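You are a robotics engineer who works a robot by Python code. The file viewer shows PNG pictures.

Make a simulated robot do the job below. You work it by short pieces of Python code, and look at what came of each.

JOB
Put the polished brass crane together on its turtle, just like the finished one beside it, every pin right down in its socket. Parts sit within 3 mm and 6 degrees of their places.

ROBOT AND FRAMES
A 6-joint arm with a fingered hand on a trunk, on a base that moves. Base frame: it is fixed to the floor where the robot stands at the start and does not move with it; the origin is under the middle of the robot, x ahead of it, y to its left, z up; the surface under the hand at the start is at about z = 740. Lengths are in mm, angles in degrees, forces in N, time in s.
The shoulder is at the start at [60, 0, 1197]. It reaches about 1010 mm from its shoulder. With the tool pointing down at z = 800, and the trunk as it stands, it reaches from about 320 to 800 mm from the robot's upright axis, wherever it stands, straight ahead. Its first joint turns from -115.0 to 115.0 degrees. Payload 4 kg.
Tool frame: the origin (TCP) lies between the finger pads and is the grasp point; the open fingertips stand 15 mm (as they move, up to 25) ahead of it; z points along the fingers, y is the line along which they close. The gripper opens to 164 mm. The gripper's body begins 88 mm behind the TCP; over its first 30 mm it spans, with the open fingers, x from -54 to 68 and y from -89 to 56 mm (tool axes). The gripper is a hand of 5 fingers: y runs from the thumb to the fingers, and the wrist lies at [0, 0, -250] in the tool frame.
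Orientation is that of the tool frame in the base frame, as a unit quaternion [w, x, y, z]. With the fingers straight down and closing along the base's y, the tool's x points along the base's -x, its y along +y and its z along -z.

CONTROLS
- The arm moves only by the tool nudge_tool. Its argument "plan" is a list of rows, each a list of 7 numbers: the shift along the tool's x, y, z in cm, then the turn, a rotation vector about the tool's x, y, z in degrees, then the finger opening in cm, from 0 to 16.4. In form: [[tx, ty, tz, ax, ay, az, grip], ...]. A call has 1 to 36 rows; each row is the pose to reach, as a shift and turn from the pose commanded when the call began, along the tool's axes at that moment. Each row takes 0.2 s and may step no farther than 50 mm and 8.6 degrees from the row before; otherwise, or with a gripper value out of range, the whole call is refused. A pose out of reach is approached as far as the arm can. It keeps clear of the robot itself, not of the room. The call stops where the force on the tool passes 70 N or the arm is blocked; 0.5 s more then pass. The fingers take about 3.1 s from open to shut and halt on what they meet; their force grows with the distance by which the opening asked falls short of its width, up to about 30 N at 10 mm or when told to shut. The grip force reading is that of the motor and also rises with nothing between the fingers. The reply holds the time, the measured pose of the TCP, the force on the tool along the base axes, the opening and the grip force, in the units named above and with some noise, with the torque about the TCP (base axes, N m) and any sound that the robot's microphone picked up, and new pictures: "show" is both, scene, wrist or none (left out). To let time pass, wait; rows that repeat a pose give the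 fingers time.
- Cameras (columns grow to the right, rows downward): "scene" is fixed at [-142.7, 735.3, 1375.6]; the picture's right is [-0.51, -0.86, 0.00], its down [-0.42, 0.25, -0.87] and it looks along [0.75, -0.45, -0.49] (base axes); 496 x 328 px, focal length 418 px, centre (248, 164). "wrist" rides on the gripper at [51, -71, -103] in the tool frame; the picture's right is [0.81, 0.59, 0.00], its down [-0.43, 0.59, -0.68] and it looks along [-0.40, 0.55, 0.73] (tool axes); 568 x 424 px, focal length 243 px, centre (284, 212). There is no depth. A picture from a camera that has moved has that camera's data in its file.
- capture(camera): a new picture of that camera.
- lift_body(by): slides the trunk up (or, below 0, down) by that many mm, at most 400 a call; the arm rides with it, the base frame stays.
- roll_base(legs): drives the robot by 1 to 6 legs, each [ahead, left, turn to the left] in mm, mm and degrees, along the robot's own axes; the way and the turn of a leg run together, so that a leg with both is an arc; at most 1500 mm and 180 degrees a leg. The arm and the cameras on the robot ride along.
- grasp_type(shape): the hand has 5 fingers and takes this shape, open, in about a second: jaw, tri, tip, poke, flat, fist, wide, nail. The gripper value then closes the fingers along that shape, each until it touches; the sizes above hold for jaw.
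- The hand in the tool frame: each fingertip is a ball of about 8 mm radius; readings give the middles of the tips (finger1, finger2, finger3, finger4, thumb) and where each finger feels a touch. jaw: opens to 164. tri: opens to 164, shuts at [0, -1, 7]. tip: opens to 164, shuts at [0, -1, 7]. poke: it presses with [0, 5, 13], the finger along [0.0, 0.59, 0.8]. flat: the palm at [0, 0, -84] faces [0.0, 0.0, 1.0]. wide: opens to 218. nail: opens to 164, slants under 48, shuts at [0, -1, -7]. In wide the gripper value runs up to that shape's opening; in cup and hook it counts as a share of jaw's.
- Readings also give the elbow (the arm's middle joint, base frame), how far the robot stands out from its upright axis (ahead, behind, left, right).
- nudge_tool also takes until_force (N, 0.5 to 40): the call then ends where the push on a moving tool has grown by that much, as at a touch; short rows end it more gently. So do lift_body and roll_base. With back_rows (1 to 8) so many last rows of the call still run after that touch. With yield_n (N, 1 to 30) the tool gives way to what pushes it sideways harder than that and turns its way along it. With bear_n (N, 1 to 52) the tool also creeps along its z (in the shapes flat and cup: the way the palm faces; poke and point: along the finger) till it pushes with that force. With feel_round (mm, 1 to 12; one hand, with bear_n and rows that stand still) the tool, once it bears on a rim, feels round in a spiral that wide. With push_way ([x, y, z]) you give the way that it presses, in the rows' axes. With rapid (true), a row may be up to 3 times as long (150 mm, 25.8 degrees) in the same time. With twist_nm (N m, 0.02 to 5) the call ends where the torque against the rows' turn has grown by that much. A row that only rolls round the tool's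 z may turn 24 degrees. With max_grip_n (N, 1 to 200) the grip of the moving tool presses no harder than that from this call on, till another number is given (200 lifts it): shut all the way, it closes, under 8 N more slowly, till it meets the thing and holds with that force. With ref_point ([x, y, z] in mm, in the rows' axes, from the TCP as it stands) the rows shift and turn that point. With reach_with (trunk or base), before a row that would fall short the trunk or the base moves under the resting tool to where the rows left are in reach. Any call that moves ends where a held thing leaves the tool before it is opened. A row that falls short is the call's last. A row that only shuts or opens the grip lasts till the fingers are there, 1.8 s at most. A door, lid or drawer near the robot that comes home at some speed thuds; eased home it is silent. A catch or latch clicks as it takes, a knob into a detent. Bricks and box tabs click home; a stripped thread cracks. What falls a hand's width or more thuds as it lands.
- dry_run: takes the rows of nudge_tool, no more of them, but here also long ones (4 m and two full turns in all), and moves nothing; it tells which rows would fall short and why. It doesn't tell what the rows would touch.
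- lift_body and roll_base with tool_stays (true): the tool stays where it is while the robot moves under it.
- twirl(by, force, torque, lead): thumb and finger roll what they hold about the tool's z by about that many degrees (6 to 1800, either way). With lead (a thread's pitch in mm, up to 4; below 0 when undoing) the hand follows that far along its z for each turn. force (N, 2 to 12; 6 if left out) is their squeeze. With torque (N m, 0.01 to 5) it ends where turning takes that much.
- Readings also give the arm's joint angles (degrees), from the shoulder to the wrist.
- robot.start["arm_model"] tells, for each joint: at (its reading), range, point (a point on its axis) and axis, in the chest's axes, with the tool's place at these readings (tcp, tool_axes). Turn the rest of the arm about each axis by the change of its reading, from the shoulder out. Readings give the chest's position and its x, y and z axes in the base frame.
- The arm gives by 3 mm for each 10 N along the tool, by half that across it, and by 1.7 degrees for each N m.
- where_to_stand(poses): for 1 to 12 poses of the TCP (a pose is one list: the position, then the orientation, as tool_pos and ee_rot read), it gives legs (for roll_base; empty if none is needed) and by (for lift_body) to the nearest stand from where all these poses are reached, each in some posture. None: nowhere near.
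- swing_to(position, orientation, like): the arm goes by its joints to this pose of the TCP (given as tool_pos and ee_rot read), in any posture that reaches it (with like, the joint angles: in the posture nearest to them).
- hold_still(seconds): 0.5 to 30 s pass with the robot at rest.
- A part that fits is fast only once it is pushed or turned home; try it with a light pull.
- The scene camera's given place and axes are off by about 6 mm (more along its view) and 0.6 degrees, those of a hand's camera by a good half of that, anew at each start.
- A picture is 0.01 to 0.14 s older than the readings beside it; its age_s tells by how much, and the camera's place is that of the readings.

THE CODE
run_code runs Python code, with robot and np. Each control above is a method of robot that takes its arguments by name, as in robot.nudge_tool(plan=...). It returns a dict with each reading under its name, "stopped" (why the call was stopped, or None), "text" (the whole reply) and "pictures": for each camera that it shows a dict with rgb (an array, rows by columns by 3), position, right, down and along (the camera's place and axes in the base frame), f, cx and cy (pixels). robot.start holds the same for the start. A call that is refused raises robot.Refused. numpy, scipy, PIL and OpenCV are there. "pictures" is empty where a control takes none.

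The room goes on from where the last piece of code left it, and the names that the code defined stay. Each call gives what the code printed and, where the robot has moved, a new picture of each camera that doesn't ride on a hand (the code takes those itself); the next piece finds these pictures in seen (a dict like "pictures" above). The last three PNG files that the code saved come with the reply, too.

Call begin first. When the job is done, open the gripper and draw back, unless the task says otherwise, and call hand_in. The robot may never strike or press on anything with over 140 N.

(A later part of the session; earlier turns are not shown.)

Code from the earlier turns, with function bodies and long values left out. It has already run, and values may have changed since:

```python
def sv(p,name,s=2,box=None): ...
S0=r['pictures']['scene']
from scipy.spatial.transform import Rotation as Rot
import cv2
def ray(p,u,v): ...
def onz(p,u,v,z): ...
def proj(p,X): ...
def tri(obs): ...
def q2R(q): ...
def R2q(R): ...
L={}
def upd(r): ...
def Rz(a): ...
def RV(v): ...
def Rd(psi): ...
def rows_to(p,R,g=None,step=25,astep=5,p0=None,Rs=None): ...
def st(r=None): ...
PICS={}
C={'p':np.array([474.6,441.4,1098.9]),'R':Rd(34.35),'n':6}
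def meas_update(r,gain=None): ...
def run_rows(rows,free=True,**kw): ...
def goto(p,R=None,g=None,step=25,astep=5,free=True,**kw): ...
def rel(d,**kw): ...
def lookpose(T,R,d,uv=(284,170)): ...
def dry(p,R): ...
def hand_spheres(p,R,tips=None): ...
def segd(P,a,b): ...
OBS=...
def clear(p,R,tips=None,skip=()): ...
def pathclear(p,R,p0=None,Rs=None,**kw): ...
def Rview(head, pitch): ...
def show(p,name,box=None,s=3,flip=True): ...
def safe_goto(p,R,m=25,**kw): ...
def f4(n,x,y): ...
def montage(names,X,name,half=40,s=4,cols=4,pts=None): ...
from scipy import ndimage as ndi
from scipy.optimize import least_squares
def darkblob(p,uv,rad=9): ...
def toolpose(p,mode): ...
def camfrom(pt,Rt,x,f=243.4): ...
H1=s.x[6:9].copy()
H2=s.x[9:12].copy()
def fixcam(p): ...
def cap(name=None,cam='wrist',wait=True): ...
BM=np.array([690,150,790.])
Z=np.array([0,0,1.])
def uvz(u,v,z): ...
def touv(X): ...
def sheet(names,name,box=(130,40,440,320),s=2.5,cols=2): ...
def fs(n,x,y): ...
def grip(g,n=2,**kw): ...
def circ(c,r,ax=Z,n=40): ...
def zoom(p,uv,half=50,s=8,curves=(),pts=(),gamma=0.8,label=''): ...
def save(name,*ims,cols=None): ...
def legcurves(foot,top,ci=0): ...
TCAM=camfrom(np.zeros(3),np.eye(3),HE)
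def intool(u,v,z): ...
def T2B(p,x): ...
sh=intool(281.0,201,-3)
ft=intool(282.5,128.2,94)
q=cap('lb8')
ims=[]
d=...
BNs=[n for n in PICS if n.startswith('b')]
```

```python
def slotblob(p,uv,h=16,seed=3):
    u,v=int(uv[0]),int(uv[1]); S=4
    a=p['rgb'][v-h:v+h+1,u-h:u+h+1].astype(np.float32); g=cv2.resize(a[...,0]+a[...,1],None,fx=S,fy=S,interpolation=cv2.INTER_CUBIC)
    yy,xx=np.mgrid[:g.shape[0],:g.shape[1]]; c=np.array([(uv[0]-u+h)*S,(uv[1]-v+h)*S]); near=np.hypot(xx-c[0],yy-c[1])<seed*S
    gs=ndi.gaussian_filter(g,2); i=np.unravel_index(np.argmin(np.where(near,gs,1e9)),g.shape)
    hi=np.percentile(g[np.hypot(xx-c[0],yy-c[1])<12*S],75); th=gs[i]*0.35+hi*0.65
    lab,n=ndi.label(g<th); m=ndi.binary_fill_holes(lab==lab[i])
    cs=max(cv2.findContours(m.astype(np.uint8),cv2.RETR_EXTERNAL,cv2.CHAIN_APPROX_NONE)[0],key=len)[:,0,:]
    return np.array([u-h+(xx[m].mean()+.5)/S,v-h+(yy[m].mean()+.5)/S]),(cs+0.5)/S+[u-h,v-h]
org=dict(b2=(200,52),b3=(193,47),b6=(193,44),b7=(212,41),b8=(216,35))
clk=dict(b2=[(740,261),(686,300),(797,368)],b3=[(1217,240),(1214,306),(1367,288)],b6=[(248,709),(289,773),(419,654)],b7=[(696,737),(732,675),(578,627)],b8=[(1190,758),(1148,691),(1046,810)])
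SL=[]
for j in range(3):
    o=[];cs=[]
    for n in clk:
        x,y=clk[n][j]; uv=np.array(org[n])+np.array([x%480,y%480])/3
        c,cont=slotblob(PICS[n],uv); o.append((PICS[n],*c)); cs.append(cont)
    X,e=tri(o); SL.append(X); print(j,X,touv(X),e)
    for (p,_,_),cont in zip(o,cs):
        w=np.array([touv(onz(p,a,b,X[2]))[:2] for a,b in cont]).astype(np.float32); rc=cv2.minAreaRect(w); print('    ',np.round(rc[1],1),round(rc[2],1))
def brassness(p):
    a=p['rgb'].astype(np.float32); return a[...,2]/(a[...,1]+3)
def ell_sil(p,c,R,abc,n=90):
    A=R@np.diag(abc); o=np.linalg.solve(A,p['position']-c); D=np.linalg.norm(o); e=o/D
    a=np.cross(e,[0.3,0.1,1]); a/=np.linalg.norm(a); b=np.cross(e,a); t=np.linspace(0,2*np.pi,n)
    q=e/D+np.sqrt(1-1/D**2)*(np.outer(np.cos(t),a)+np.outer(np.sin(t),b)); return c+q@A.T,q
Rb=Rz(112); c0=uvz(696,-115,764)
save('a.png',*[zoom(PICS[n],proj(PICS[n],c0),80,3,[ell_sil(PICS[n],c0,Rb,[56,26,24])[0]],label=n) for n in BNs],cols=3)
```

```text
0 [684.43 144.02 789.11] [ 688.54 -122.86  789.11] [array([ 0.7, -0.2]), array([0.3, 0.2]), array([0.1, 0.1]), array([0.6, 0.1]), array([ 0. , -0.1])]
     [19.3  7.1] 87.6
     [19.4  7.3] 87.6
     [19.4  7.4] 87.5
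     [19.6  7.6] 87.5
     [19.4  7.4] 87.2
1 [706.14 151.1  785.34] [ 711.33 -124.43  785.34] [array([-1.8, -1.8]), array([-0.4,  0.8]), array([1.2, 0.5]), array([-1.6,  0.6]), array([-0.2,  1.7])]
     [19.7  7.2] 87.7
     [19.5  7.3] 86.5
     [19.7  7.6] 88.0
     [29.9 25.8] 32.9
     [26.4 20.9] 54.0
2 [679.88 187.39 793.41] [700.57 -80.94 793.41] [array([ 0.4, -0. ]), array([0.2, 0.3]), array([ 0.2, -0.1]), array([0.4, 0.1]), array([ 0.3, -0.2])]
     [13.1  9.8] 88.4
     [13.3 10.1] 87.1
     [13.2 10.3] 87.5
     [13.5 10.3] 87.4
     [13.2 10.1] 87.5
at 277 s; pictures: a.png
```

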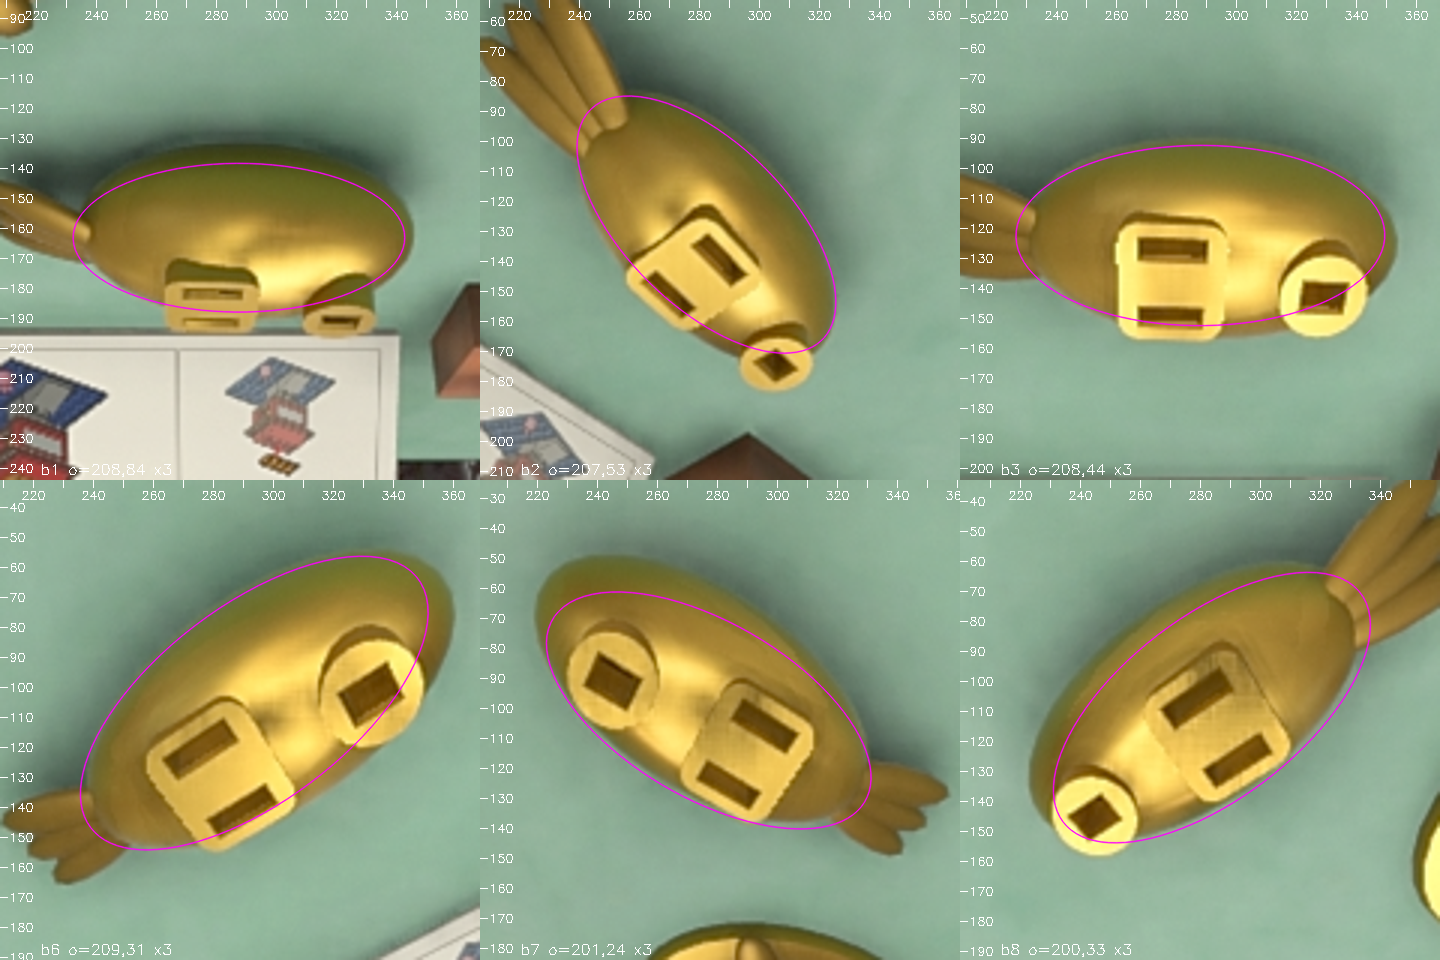

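```python
o=[]
for n in ['b2','b3','b6']:
    x,y=clk[n][1]; c,cont=slotblob(PICS[n],np.array(org[n])+np.array([x%480,y%480])/3); print(touv(onz(PICS[n],*c,789.1))); o.append(onz(PICS[n],*c,789.1))
SL[1]=np.mean(o,0)
def edgepts(p,P3,rng=7,img=None):
    w=proj(p,P3); t=np.gradient(w,axis=0); nrm=np.c_[t[:,1],-t[:,0]]; nrm/=np.linalg.norm(nrm,axis=1)[:,None]
    if np.mean(np.sum(nrm*(w-w.mean(0)),1))<0: nrm=-nrm
    B=brassness(p) if img is None else img; ss=np.arange(-rng,rng+.01,0.25); out=[]
    for k in range(len(w)):
        q=w[k]+np.outer(ss,nrm[k]); val=ndi.map_coordinates(B,[q[:,1]-.5,q[:,0]-.5],order=1)
        if val[:4].mean()<0.5 and val[-4:].mean()>0.72:
            th=(val[:6].mean()+val[-4:].mean())/2; i=np.argmax(val>th)
            if i>0: out.append(q[i-1]+(q[i]-q[i-1])*(th-val[i-1])/(val[i]-val[i-1]))
    return np.array(out)
def ell_res(p,pts,c,R,abc):
    A=R@np.diag(abc); o=np.linalg.solve(A,p['position']-c)
    D=np.array([ray(p,*q)[1] for q in pts]); d=np.linalg.solve(A,D.T).T; d/=np.linalg.norm(d,axis=1)[:,None]
    m=o-(d@o)[:,None]*d; r=np.linalg.norm(m,axis=1); n=m/r[:,None]
    return (r-1)/np.linalg.norm(np.linalg.solve(A.T,n.T).T,axis=1)
def Rypr(y,p,r): return Rot.from_euler('ZYX',[y,p,r],degrees=True).as_matrix()
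x=np.r_[uvz(699.5,-113,762),109.5,0,56,28,25]
for it in range(3):
    E={n:edgepts(PICS[n],ell_sil(PICS[n],x[:3],Rypr(x[3],x[4],0),x[5:])[0],7 if it==0 else 4) for n in BNs}
    f=lambda x: np.concatenate([ell_res(PICS[n],E[n],x[:3],Rypr(x[3],x[4],0),x[5:]) for n in BNs])
    s=least_squares(f,x,loss='cauchy',f_scale=0.5); x=s.x; print(x,touv(x[:3]),np.median(np.abs(s.fun)),len(s.fun))
XB=x.copy(); Rb=Rz(x[3])
for X in SL: print(Rb.T@(X-x[:3]))
save('a.png',*[zoom(PICS[n],proj(PICS[n],c0),80,3,[ell_sil(PICS[n],x[:3],Rypr(x[3],x[4],0),x[5:])[0]],label=n) for n in BNs],cols=3)
```

```text
[ 709.3  -123.88  789.1 ]
[ 708.55 -123.99  789.1 ]
[ 708.75 -124.01  789.1 ]
[689.93 158.69 759.26 109.24  -0.54  57.26  28.01  29.32] [ 699.14 -111.32  759.26] 0.23750561537622178 438
[689.94 158.72 759.14 109.23  -0.37  57.32  28.14  29.35] [ 699.16 -111.29  759.14] 0.20992086783749686 426
[689.93 158.73 759.14 109.23  -0.35  57.33  28.16  29.34] [ 699.16 -111.28  759.14] 0.2149861172321566 426
[-12.07  10.05  29.98]
[-12.2  -10.31  29.96]
[30.38  0.05 34.28]
at 277 s; pictures: a.png
```

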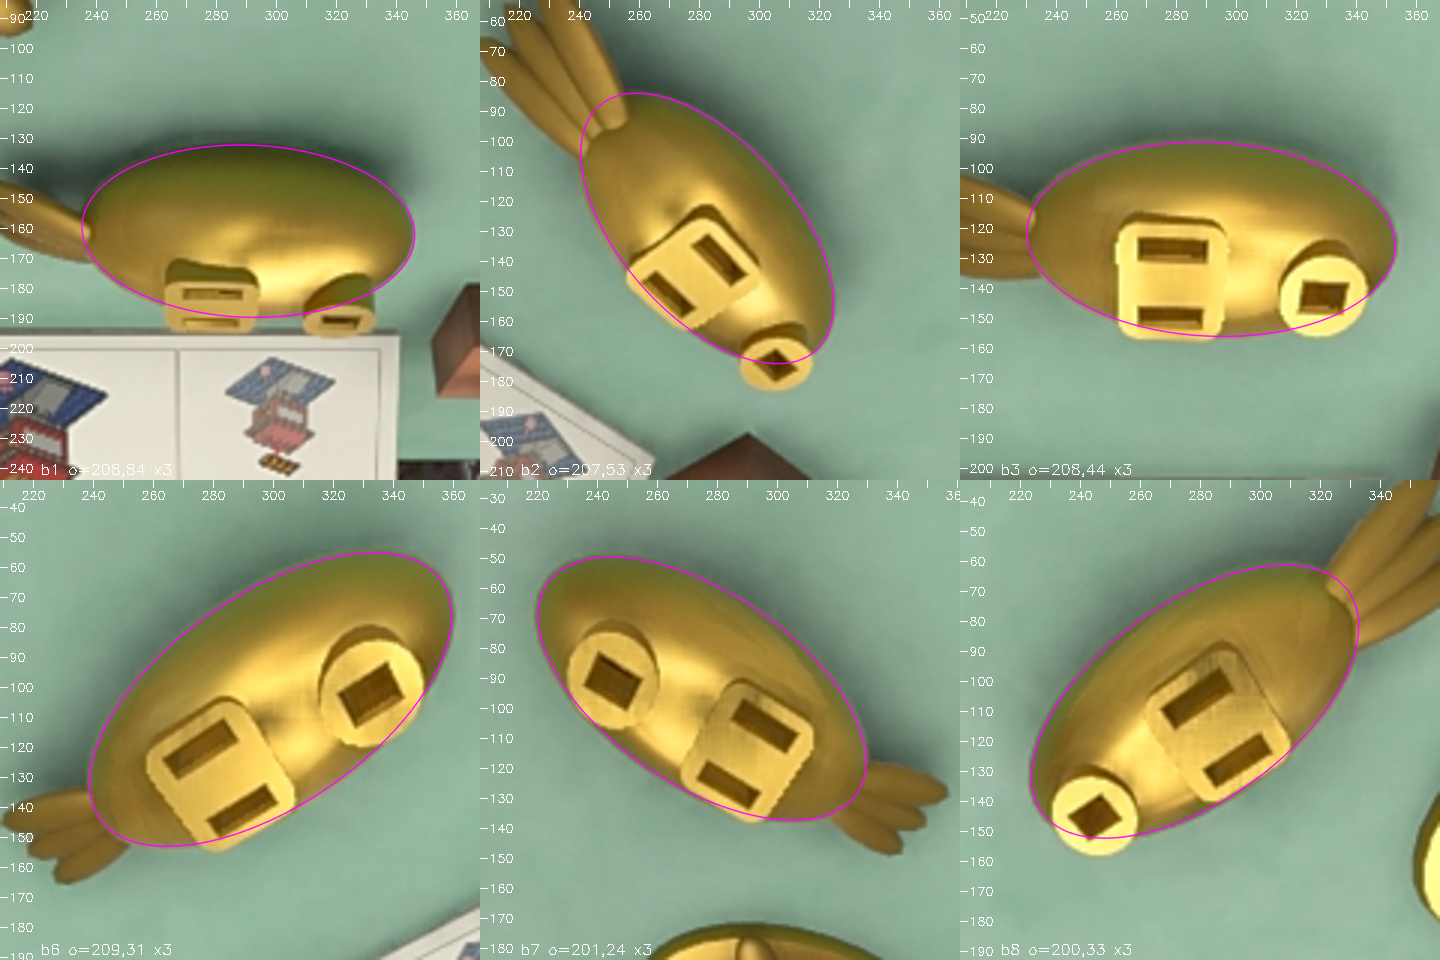

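```python
abc=XB[5:]
xr=np.r_[759.5,-150,895,45]
RN=['r0','r1','r2','r3']
for it in range(3):
    E={}
    for n in RN:
        P3,q=ell_sil(PICS[n],xr[:3],Rz(xr[3]),abc,150); ok=P3[:,2]>xr[2]-16
        e=edgepts(PICS[n],P3,5 if it==0 else 3); 
        w=proj(PICS[n],P3); e=np.array([a for a in e if ok[np.argmin(np.linalg.norm(w-a,axis=1))]]); E[n]=e
    f=lambda x: np.concatenate([ell_res(PICS[n],E[n],x[:3],Rz(x[3]),abc) for n in RN if len(E[n])])
    s=least_squares(f,xr,loss='cauchy',f_scale=0.5); xr=s.x; print(xr,np.median(np.abs(s.fun)),len(s.fun))
Rr=Rz(xr[3]); ims=[]
for n in RN:
    cv=[ell_sil(PICS[n],xr[:3],Rr,abc)[0]]
    for sgn in(1,-1):
        f0=xr[:3]+Rr@[0,11*sgn,0]; f0[2]=779.5; cv+=legcurves(f0,f0+Z*113,1)[:3]
    cv+=[circ(xr[:3]+Rr@[30.3,0,34.3],11.5)]
    ims.append(zoom(PICS[n],proj(PICS[n],xr[:3]-Z*40),(50,75),6,cv,label=n))
save('a.png',*ims[:2]); save('b.png',*ims[2:])
```

```text
[ 760.23 -148.2   893.49   39.46] 0.691155945833221 253
[ 760.16 -148.02  893.39   39.52] 0.46497362530644504 243
[ 760.16 -148.    893.38   39.54] 0.46951355440880926 244
at 277 s; pictures: a.png, b.png
```

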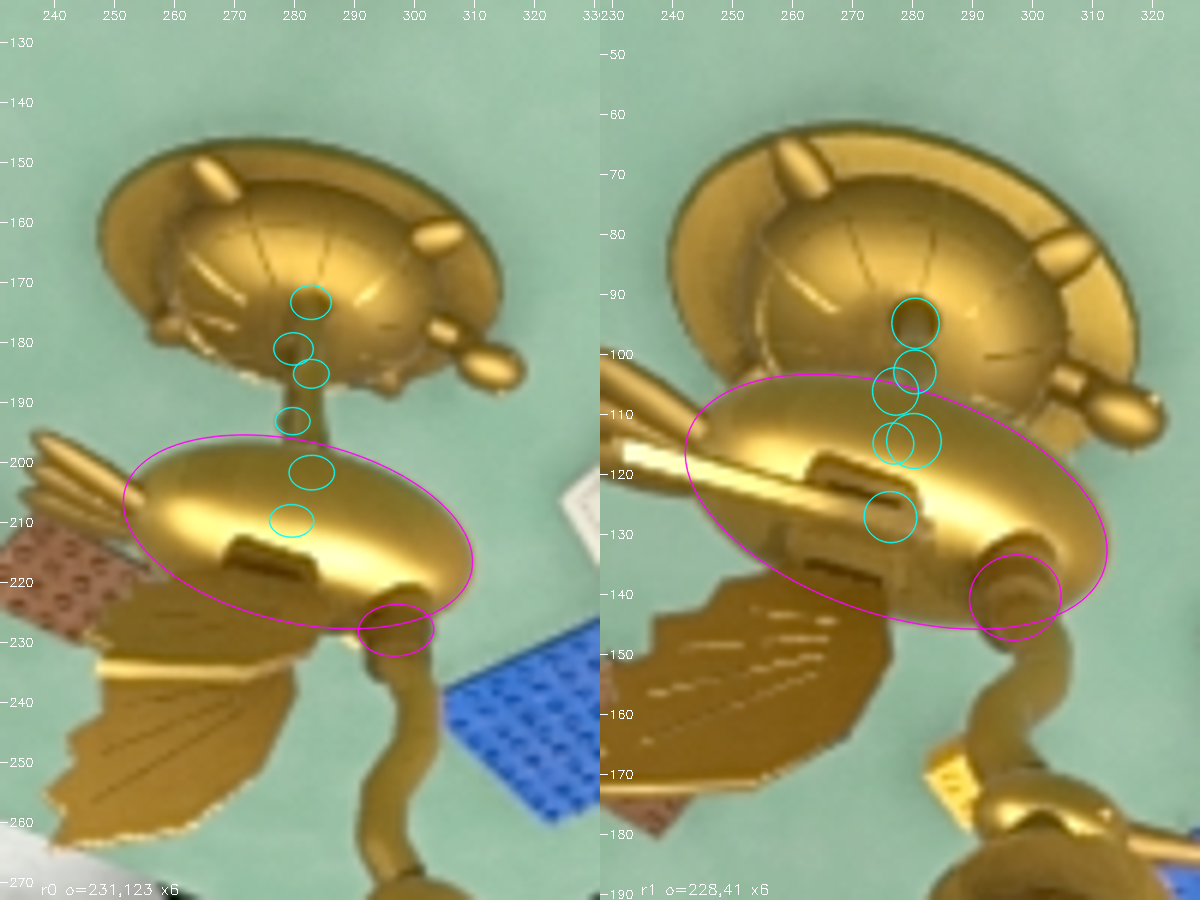

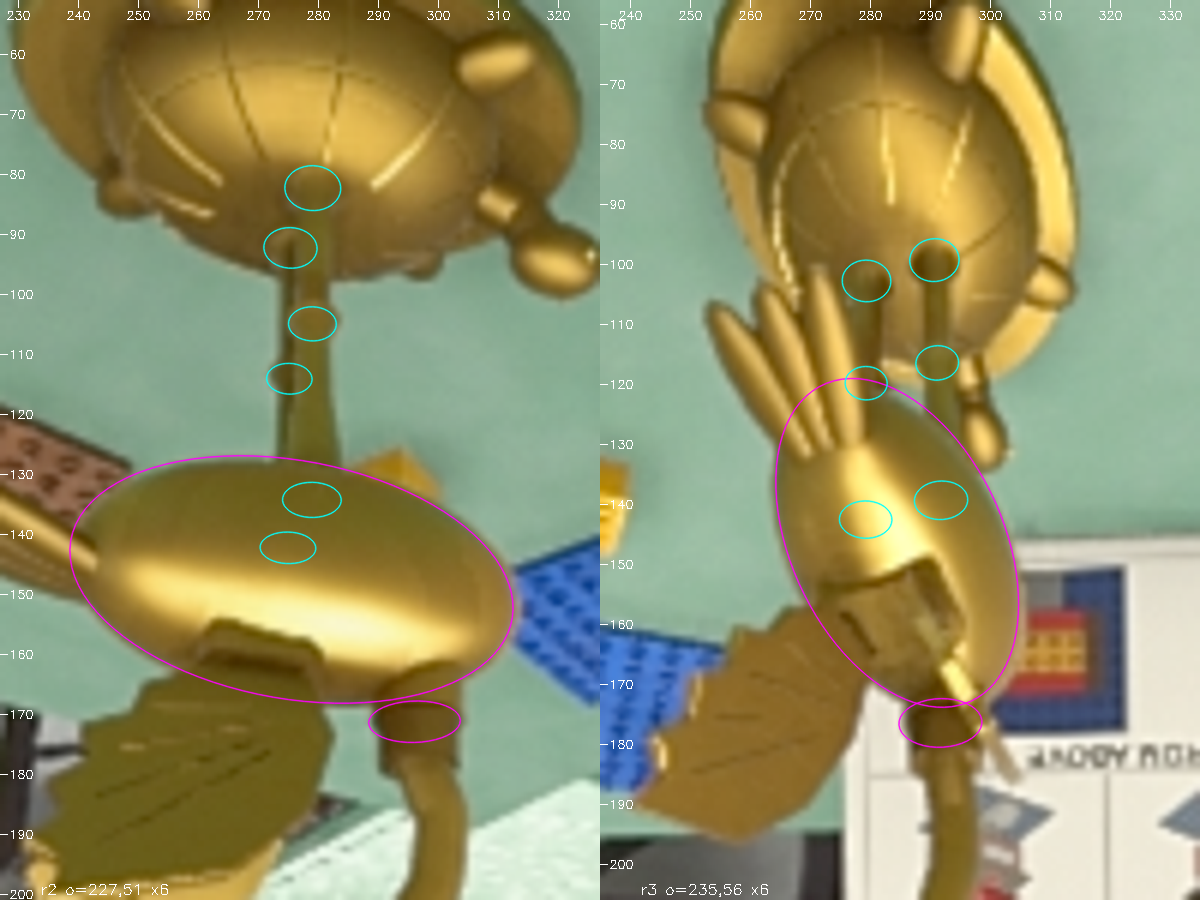

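```python
Bc=XB[:3].copy(); byaw=XB[3]
Rg=Rd(byaw); pg=Bc+Rg[:,1]*2.7-Rz(byaw)[:,0]*1.5; pg[2]=765
print(pg,L['r']['joint angles'],dry(pg,Rg)[:300])
goto([pg[0],pg[1],870],Rg,g=9.5); grip(9.5,2)
print(clear(pg,Rg,skip=('body',)))
goto([pg[0],pg[1],800],Rg,step=10,until_force=4); st()
goto(pg,Rg,step=6,until_force=4); p=cap('bg0'); st(); print(L['r'].get('touch'),L['r']['fingertips'])
def rect(c,R,lx,ly): return np.array([c+R@[a*lx/2,b*ly/2,0] for a,b in[(1,1),(1,-1),(-1,-1),(-1,1),(1,1)]])
SLB=[np.array([-12.1,10.2,30]),np.array([-12.1,-10.2,30]),np.array([30.35,0,34.3])]; SLD=[(19.4,7.4),(19.4,7.4),(13.2,10.1)]
def bodycurves(p,c,R,ci=0): return [(ell_sil(p,c,R,abc)[0],ci)]+[(rect(c+R@a,R,*d),ci) for a,d in zip(SLB,SLD)]
save('a.png',zoom(p,(284,212),(160,130),4,bodycurves(p,Bc,Rz(byaw))))
```

```text
[687.88 156.42 765.  ] [38.6, 45.8, 0.0, 93.2, 0.0, 40.8, 154.0] every row is in reach
fingertips at the last pose, as now bent (base frame): [[761.0, 62.0, 776.0], [637.0, 82.0, 758.0], [602.0, 182.0, 758.0], [686.0, 275.0, 776.0], [773.0, 186.0, 759.0]]
('table', 9)
pos [687.5, 157.3, 800.0] tilt [ 0. -0. -1.] psi 109.2 F [1.6, 0.2, 0.5] gap 94.6 gf 0.1 stop None
pos [688.6, 155.3, 764.4] tilt [ 0. -0. -1.] psi 109.4 F [-0.19, -0.09, -0.33] gap 94.6 gf 0.1 stop None
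None [[113.8, -36.0, -11.3], [32.0, 44.2, 7.0], [-31.6, 44.0, 6.8], [-112.3, -36.3, -10.6], [-0.8, -54.5, 7.4]]
at 284 s; pictures: scene, a.png
```

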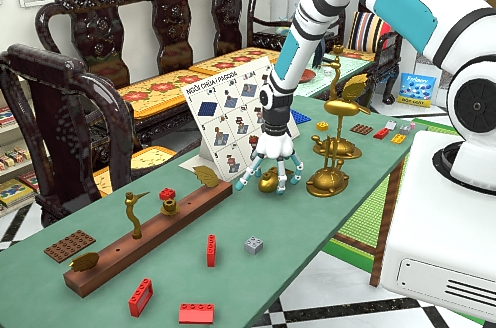

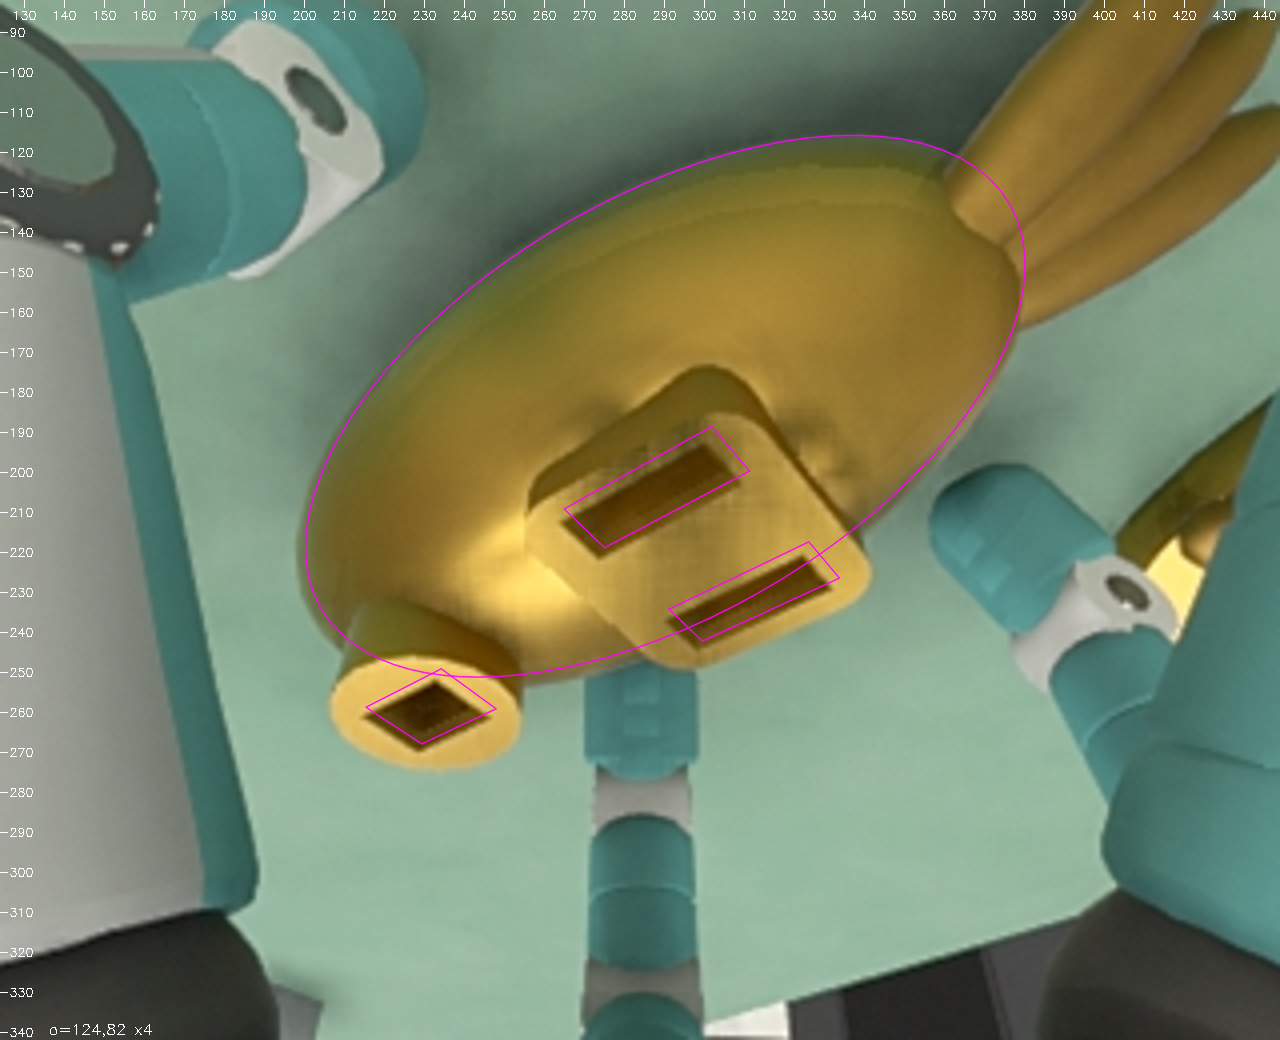

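```python
grip(7.0,2); r=grip(0.0,3,max_grip_n=24); p1=cap('bg1'); st(); print(L['r'].get('touch'),L['r']['fingertips'])
rel([0,0,12],step=3); upd(robot.hold_still(seconds=1)); p2=cap('bg2'); st(); print(L['r'].get('touch'),L['r']['wrist_torque'])
cb=p['Rt'].T@(Bc-p['pt']); Rbt=p['Rt'].T@Rz(byaw); print(cb)
def tcam(p): q=dict(p); q.update(TCAM); return q
save('a.png',zoom(tcam(p1),(290,195),(110,100),4,bodycurves(TCAM,cb,Rbt)),zoom(tcam(p2),(290,195),(110,100),4,bodycurves(TCAM,cb,Rbt)))
```

```text
pos [689.6, 154.7, 764.4] tilt [ 0. -0. -1.] psi 109.4 F [-0.76, -0.53, -0.08] gap 55.6 gf 24.1 stop None
[None, [18.1, 21.8, 6.4], [-18.5, 22.8, 6.2], None, [-1.6, -30.5, 6.0]] [[89.7, -28.7, 5.1], [18.6, 27.2, 7.2], [-19.5, 28.1, 5.9], [-90.0, -28.9, 5.2], [-0.2, -35.0, 6.3]]
pos [688.2, 157.6, 776.3] tilt [ 0. -0. -1.] psi 109.4 F [0.2, -0.14, -4.68] gap 55.3 gf 24.0 stop None
[None, [18.1, 21.5, 5.9], [-19.0, 21.8, 6.1], None, [-1.4, -31.9, 6.1]] [-0.02, 0.0, 0.01]
[-2.05 -2.56  6.04]
at 292 s; pictures: scene, a.png
```

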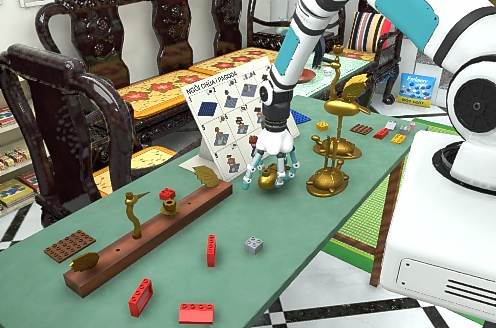

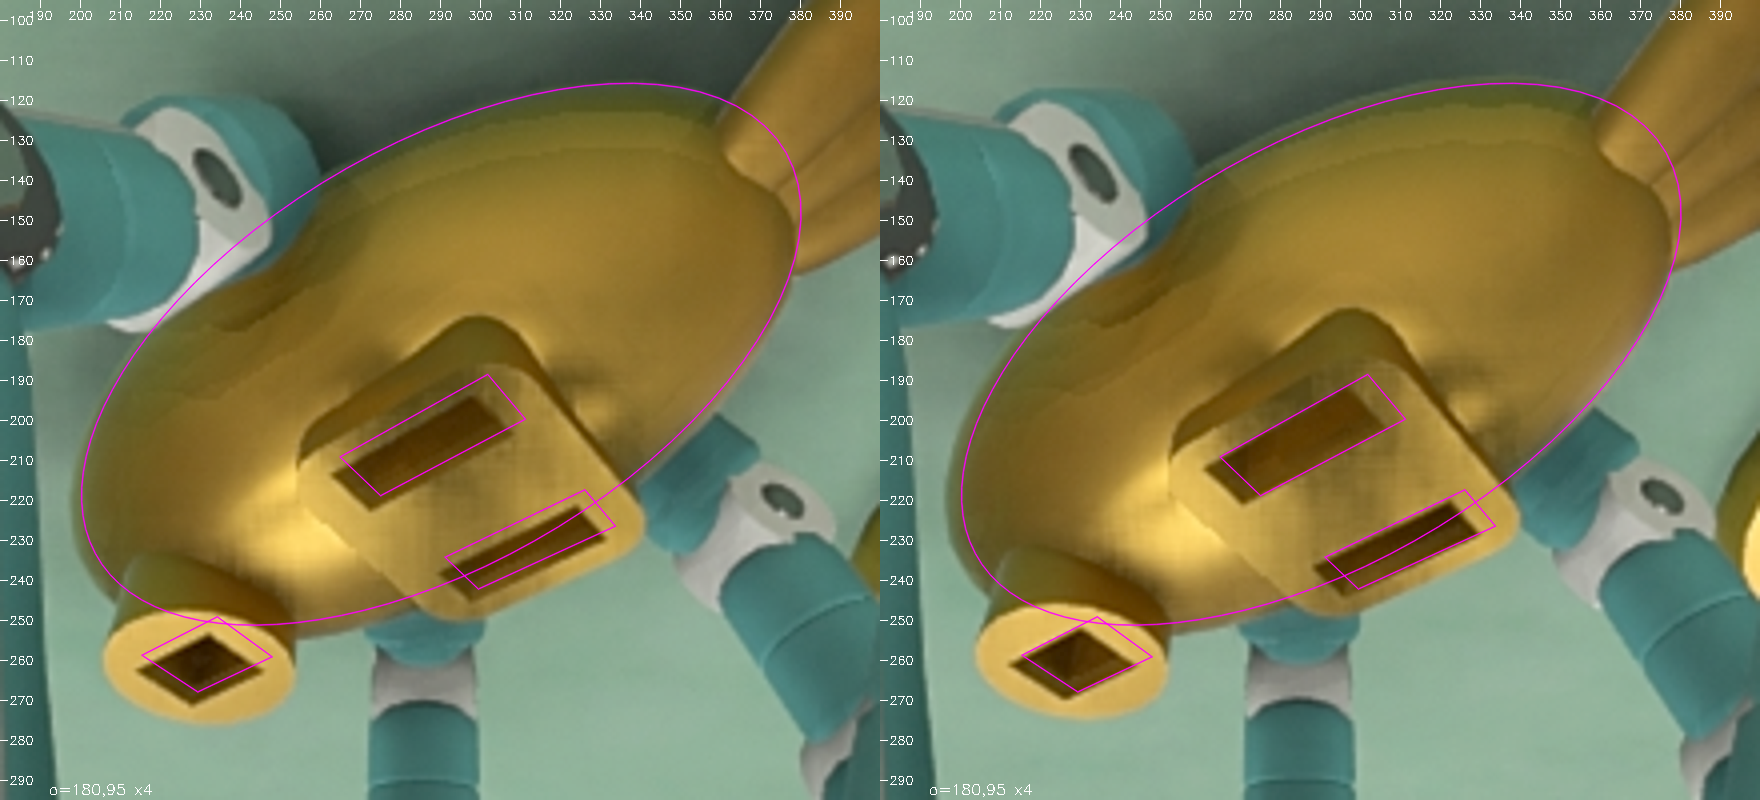

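```python
goto([686,156,860],step=12); goto([665,150,965],step=15)
goto([665,150,965],Rd(190),astep=4); goto([665,150,965],Rd(-68),astep=4); st(); print(L['r']['joint angles'])
p3=cap('bg3'); st(); print(L['r'].get('touch'))
save('a.png',zoom(tcam(p3),(275,225),(80,55),9,bodycurves(TCAM,cb,Rbt)[1:],gamma=1))
```

```text
pos [664.0, 149.8, 965.3] tilt [ 0.01  0.   -1.  ] psi -67.8 F [-0.1, 0.0, -4.2] gap 55.0 gf 24.4 stop None
[38.9, 34.4, 0.0, 99.0, 0.2, 46.2, -26.6]
pos [664.0, 149.9, 965.3] tilt [ 0.01  0.   -1.  ] psi -68.0 F [-0.52, 0.21, -4.88] gap 55.0 gf 24.0 stop None
[None, [19.0, 20.7, 4.8], [-19.9, 21.7, 6.0], None, [-0.6, -32.4, 5.7]]
at 306 s; pictures: scene, a.png
```

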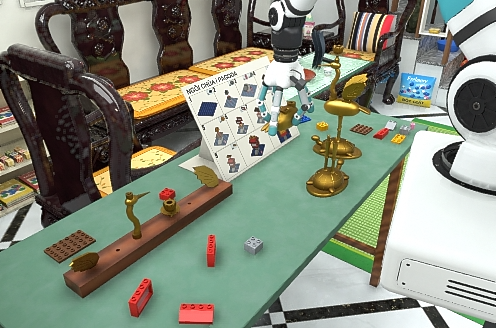

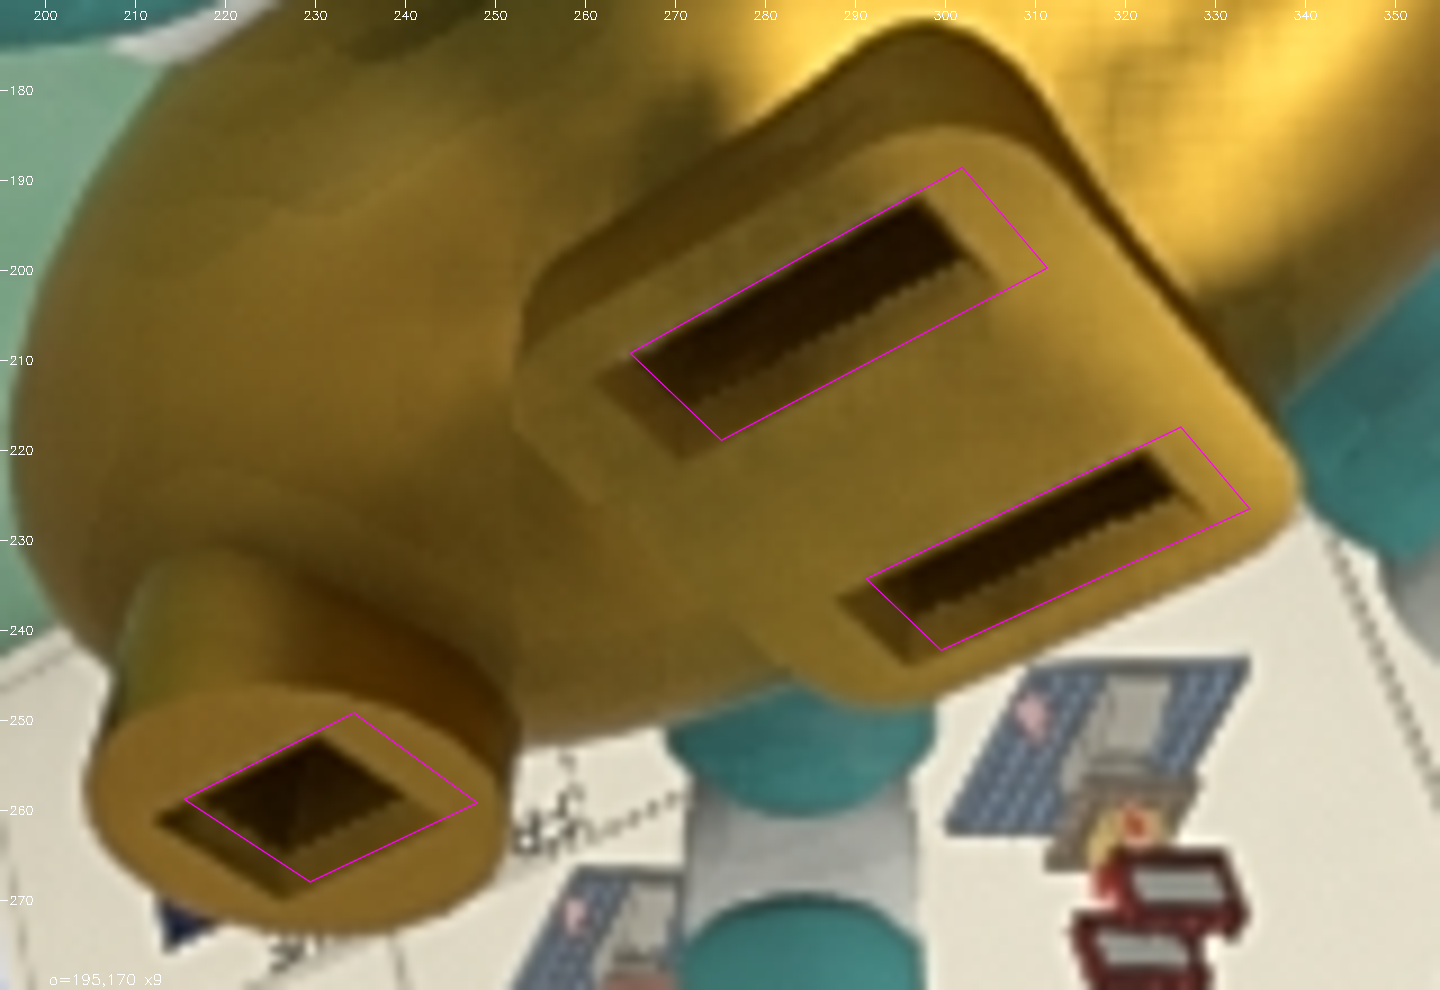

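```python
cor={1:[(594,378),(916,197),(997,282),(682,461)],0:[(836,599),(1141,447),(1211,519),(910,666)],2:[(155,821),(317,737),(440,819),(283,899)]}
sg=np.array([(1,-1),(-1,-1),(-1,1),(1,1)])
def fitbody(cam,cor,c0,R0_,E=None,wrot=1.0):
    def res(x):
        R=R0_@RV(x[3:6]); out=[]
        for j,cs in cor.items():
            d=x[6:8] if j<2 else x[8:10]
            P=x[:3]+(SLB[j]+np.c_[sg*d/2,np.zeros(4)])@R.T
            out+=list((proj(cam,P)-np.array(cs)).ravel())
        if E is not None: out+=list(ell_res(cam,E,x[:3],R,abc+x[10])*0.7)
        return np.r_[out,x[3:6]*0.15*wrot,x[10]*3]
    s=least_squares(res,np.r_[c0,0,0,0,19,7,13,10,0],loss='soft_l1',f_scale=0.5); return s
cor={j:np.array(c)/9+[195,170] for j,c in cor.items()}
q=tcam(p3); s=fitbody(TCAM,cor,cb,Rbt); print(s.x,np.abs(s.fun).max())
E=edgepts(q,ell_sil(q,s.x[:3],Rbt@RV(s.x[3:6]),abc,120)[0],4); print(len(E))
s=fitbody(TCAM,cor,cb,Rbt,E); print(s.x,np.median(np.abs(s.fun)))
cb2=s.x[:3]; Rbt2=Rbt@RV(s.x[3:6]); SLD=[s.x[6:8],s.x[6:8],s.x[8:10]]; print(Rbt2)
save('a.png',zoom(q,(290,190),(115,100),6,bodycurves(TCAM,cb2,Rbt2)))
```

```text
[-3.8  -3.75  5.03 -0.67  0.14  0.53 19.09  6.88 12.77  9.88  0.  ] 0.46052859633383036
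70
[-3.49 -3.95  4.7  -0.57  0.33  0.63 19.03  6.84 12.78  9.83  0.19] 0.05489745223764274
[[-1.    0.01 -0.01]
 [ 0.01  1.    0.01]
 [ 0.01  0.01 -1.  ]]
at 306 s; pictures: a.png
```

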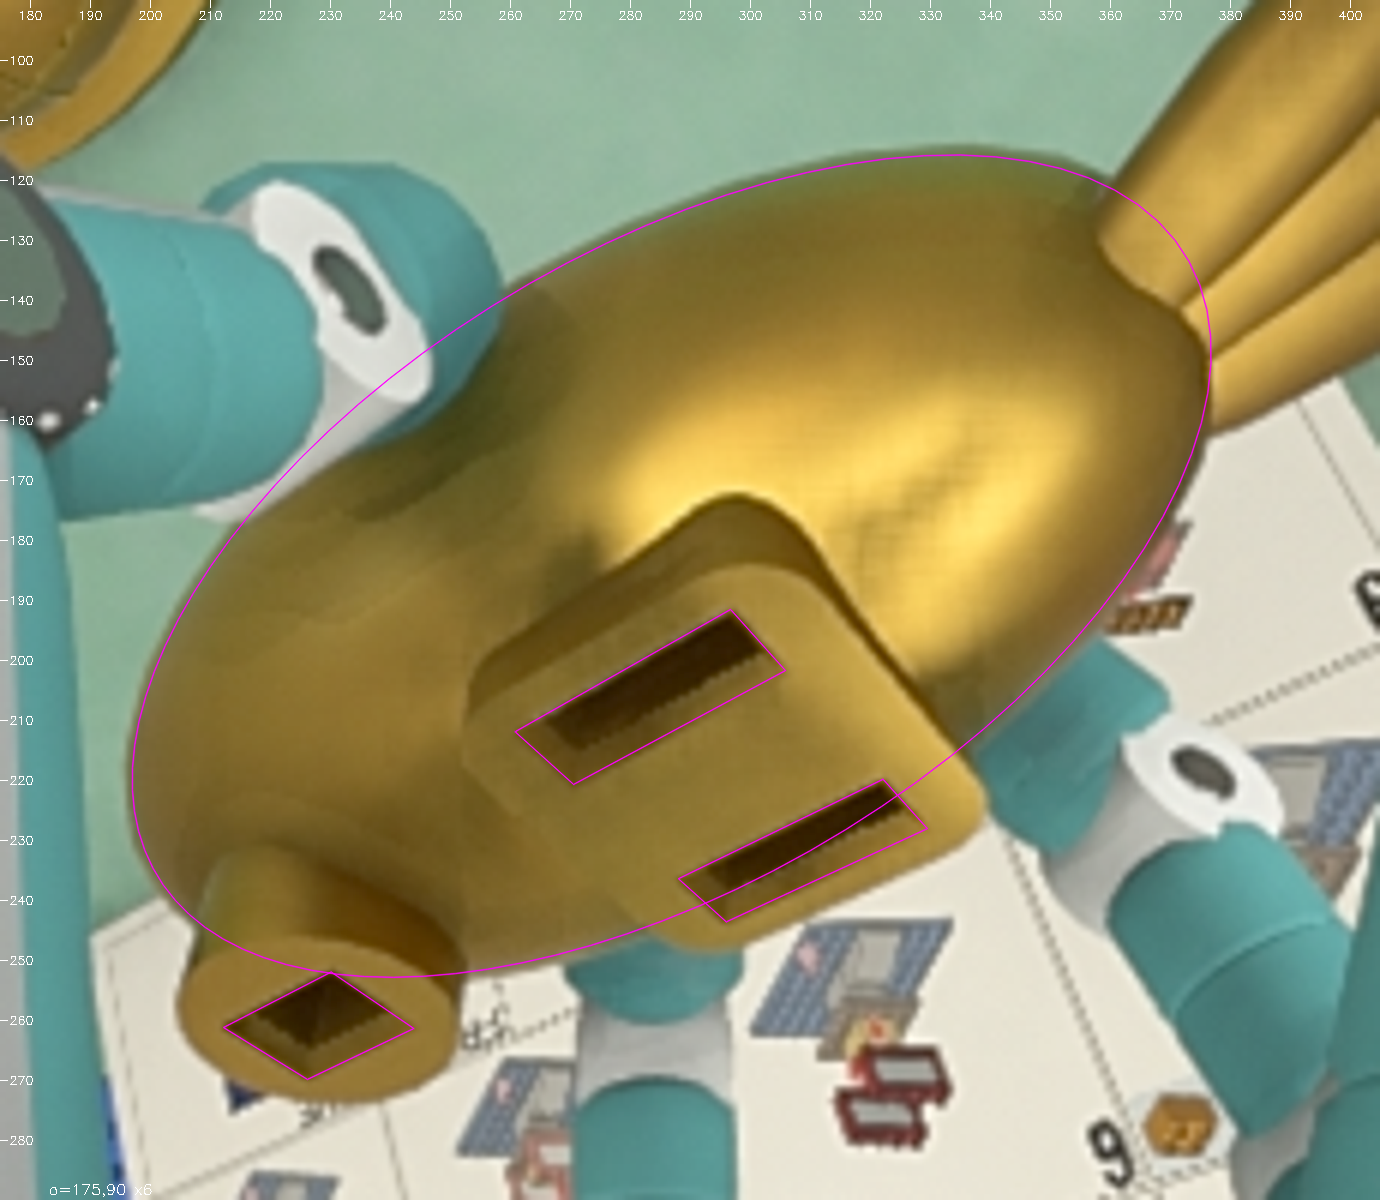

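```python
LM=(H1+H2)/2; cyaw=np.degrees(np.arctan2(*(H2-H1)[1::-1]))-90; print(LM,cyaw)
def pose_for(c,R,ct,Rt_):   # tool pose that puts a held frame (ct,Rt_ in tool) at (c,R)
    Rtool=R@Rt_.T; return np.array(c)-Rtool@ct,Rtool
pb,Rbb=pose_for([LM[0],LM[1],960],Rz(cyaw),cb2,Rbt2); print(pb,clear(pb-Z*66,Rbb,skip=('legs',)))
goto(pb,Rbb,step=12); pa=cap('bp0'); st()
goto(pb-Z*37,Rbb,step=6,until_force=3); p=cap('bp1'); st()
ims=[zoom(q,(290,150),(70,75),6,legcurves(H1-Z,H1+Z*112)+legcurves(H2-Z,H2+Z*112)+bodycurves(q,T2B(q,cb2),q['Rt']@Rbt2,1)) for q in(pa,p)]
save('a.png',*ims)
Ssc=cap(cam='scene',wait=False); save('b.png',zoom(Ssc,(328,140),(45,55),9))
```

```text
[619.05  12.73 781.4 ] -68.10772395225064
[621.41  17.42 964.72] ('turtle', 69)
pos [622.1, 18.0, 965.1] tilt [ 0.01  0.   -1.  ] psi -68.6 F [-0.22, 0.01, -5.14] gap 55.7 gf 23.8 stop None
pos [620.8, 18.7, 927.9] tilt [ 0.01  0.   -1.  ] psi -68.6 F [0.03, -0.02, -4.99] gap 55.5 gf 24.0 stop None
at 312 s; pictures: scene, a.png, b.png
```

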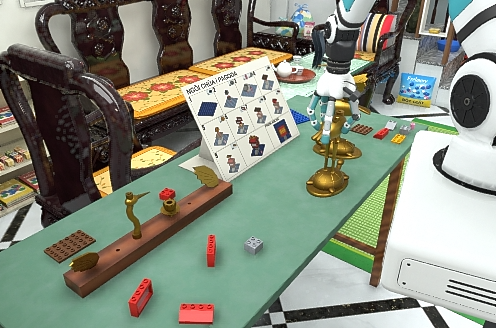

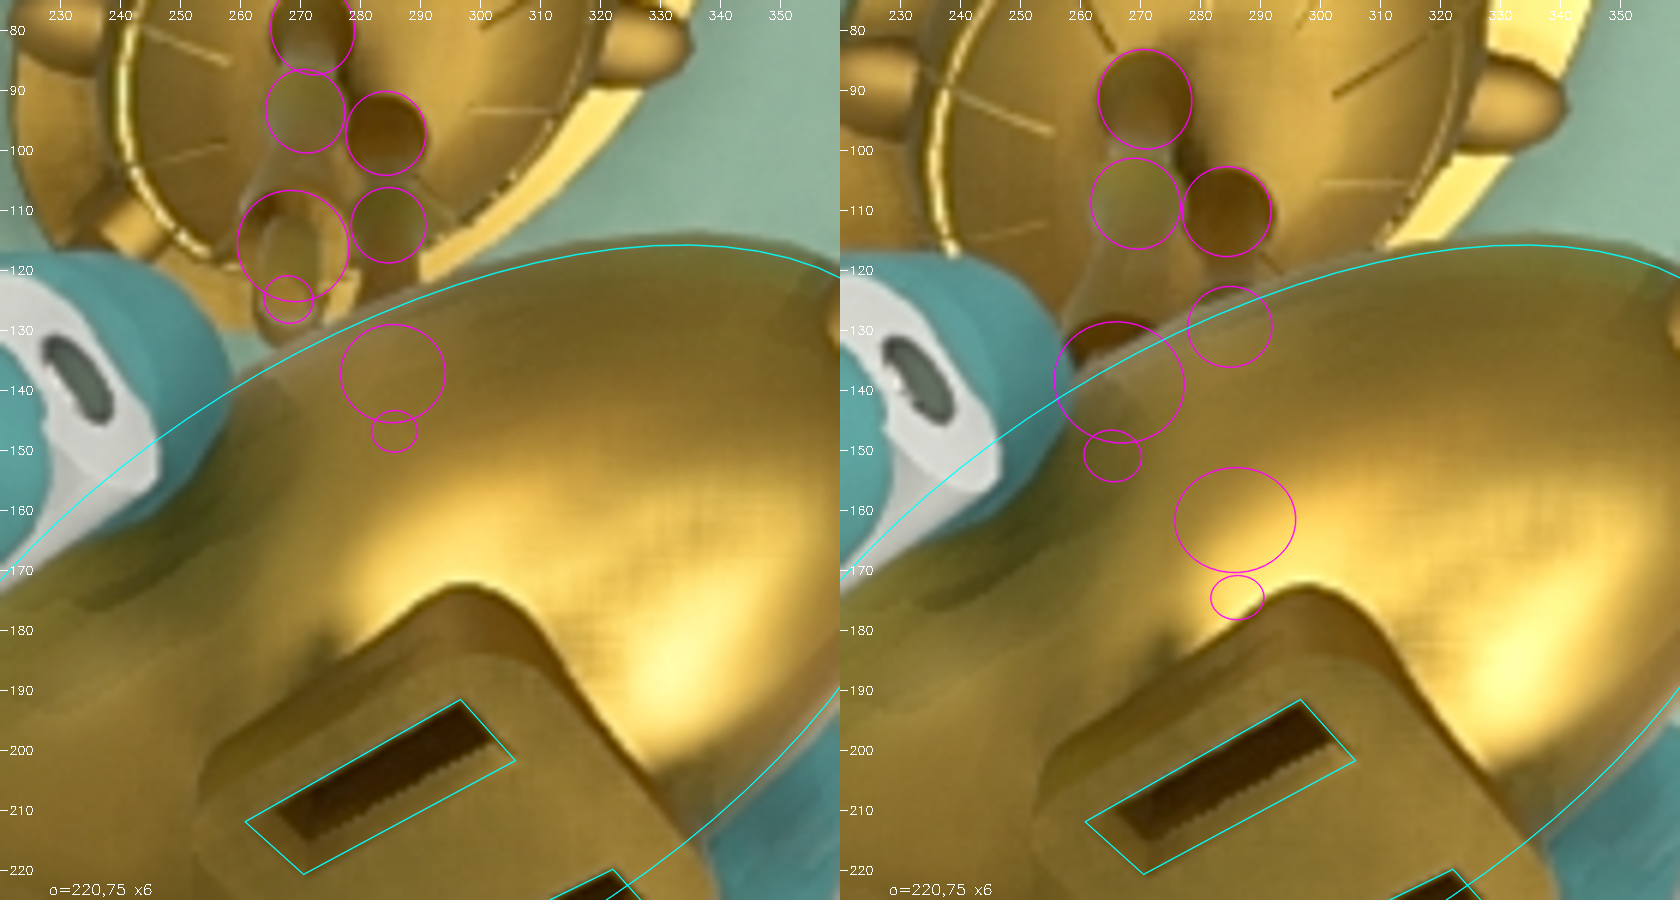

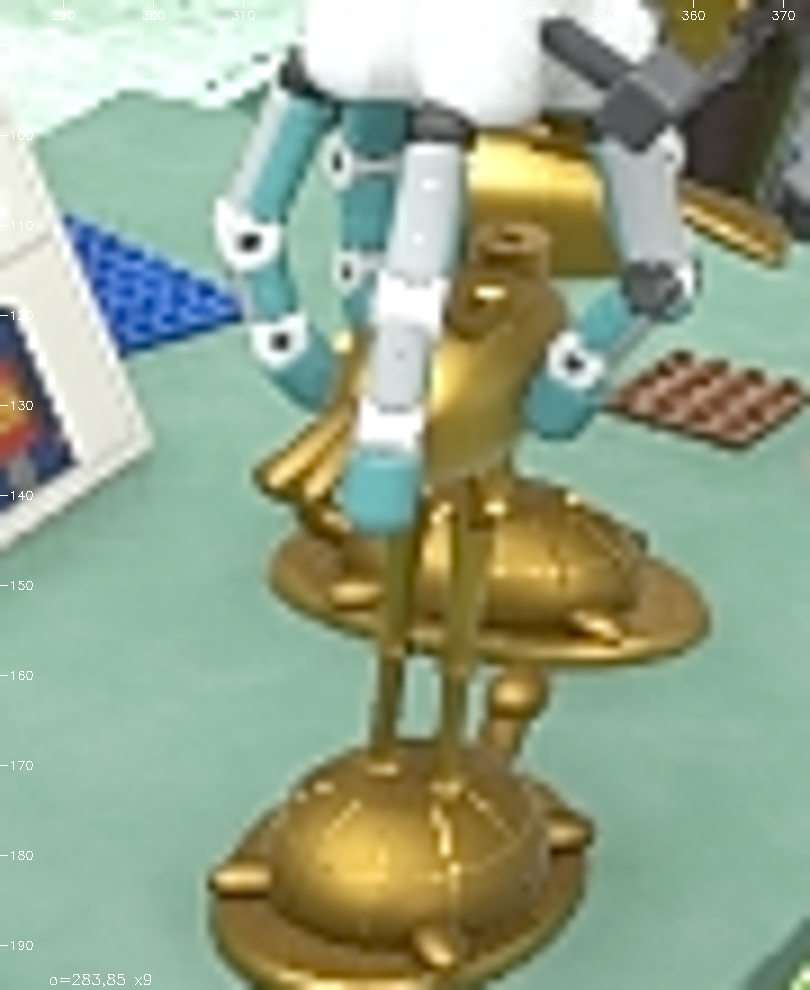

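```python
print(T2B(p,cb2),C['p'])
r=rel([0,0,-16],step=1.5,until_force=2.5,free=False); upd(robot.hold_still(seconds=0.7)); st(); print(L['r']['wrist_torque'])
```

```text
[618.98  13.17 922.86] [621.37  17.53 927.72]
pos [623.1, 17.5, 909.0] tilt [ 0.01  0.   -1.  ] psi -68.6 F [0.0, 0.09, -4.53] gap 55.3 gf 23.5 stop None
[0.03, -0.03, 0.01]
at 315 s; pictures: scene
```

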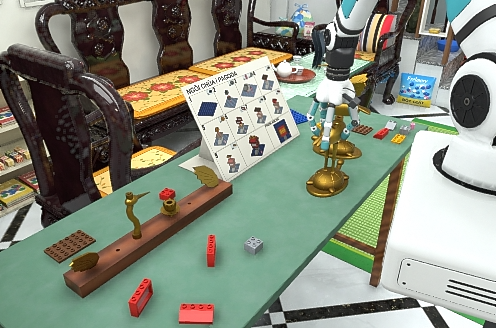

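```python
r=rel([0,0,-15],step=1.5,until_force=7,free=False); p=cap('bp2'); st(); print(L['r']['wrist_torque'],T2B(p,cb2))
save('a.png',zoom(p,(290,170),(110,100),5,legcurves(H1-Z,H1+Z*112)[:2]+legcurves(H2-Z,H2+Z*112)[:2]+bodycurves(p,T2B(p,cb2),p['Rt']@Rbt2,1)))
```

```text
[resync] stopped in row 11: the force on the tool changed by as much as was asked; the commanded pose now lies on the row's line, as far along as the tool got [ 0.83 -0.53  3.98]
pos [622.2, 16.8, 900.7] tilt [ 0.01  0.   -1.  ] psi -68.6 F [-0.4, -0.08, -2.07] gap 55.4 gf 24.1 stop None
[0.01, 0.0, 0.0] [619.8   12.31 896.22]
at 318 s; pictures: scene, a.png
```

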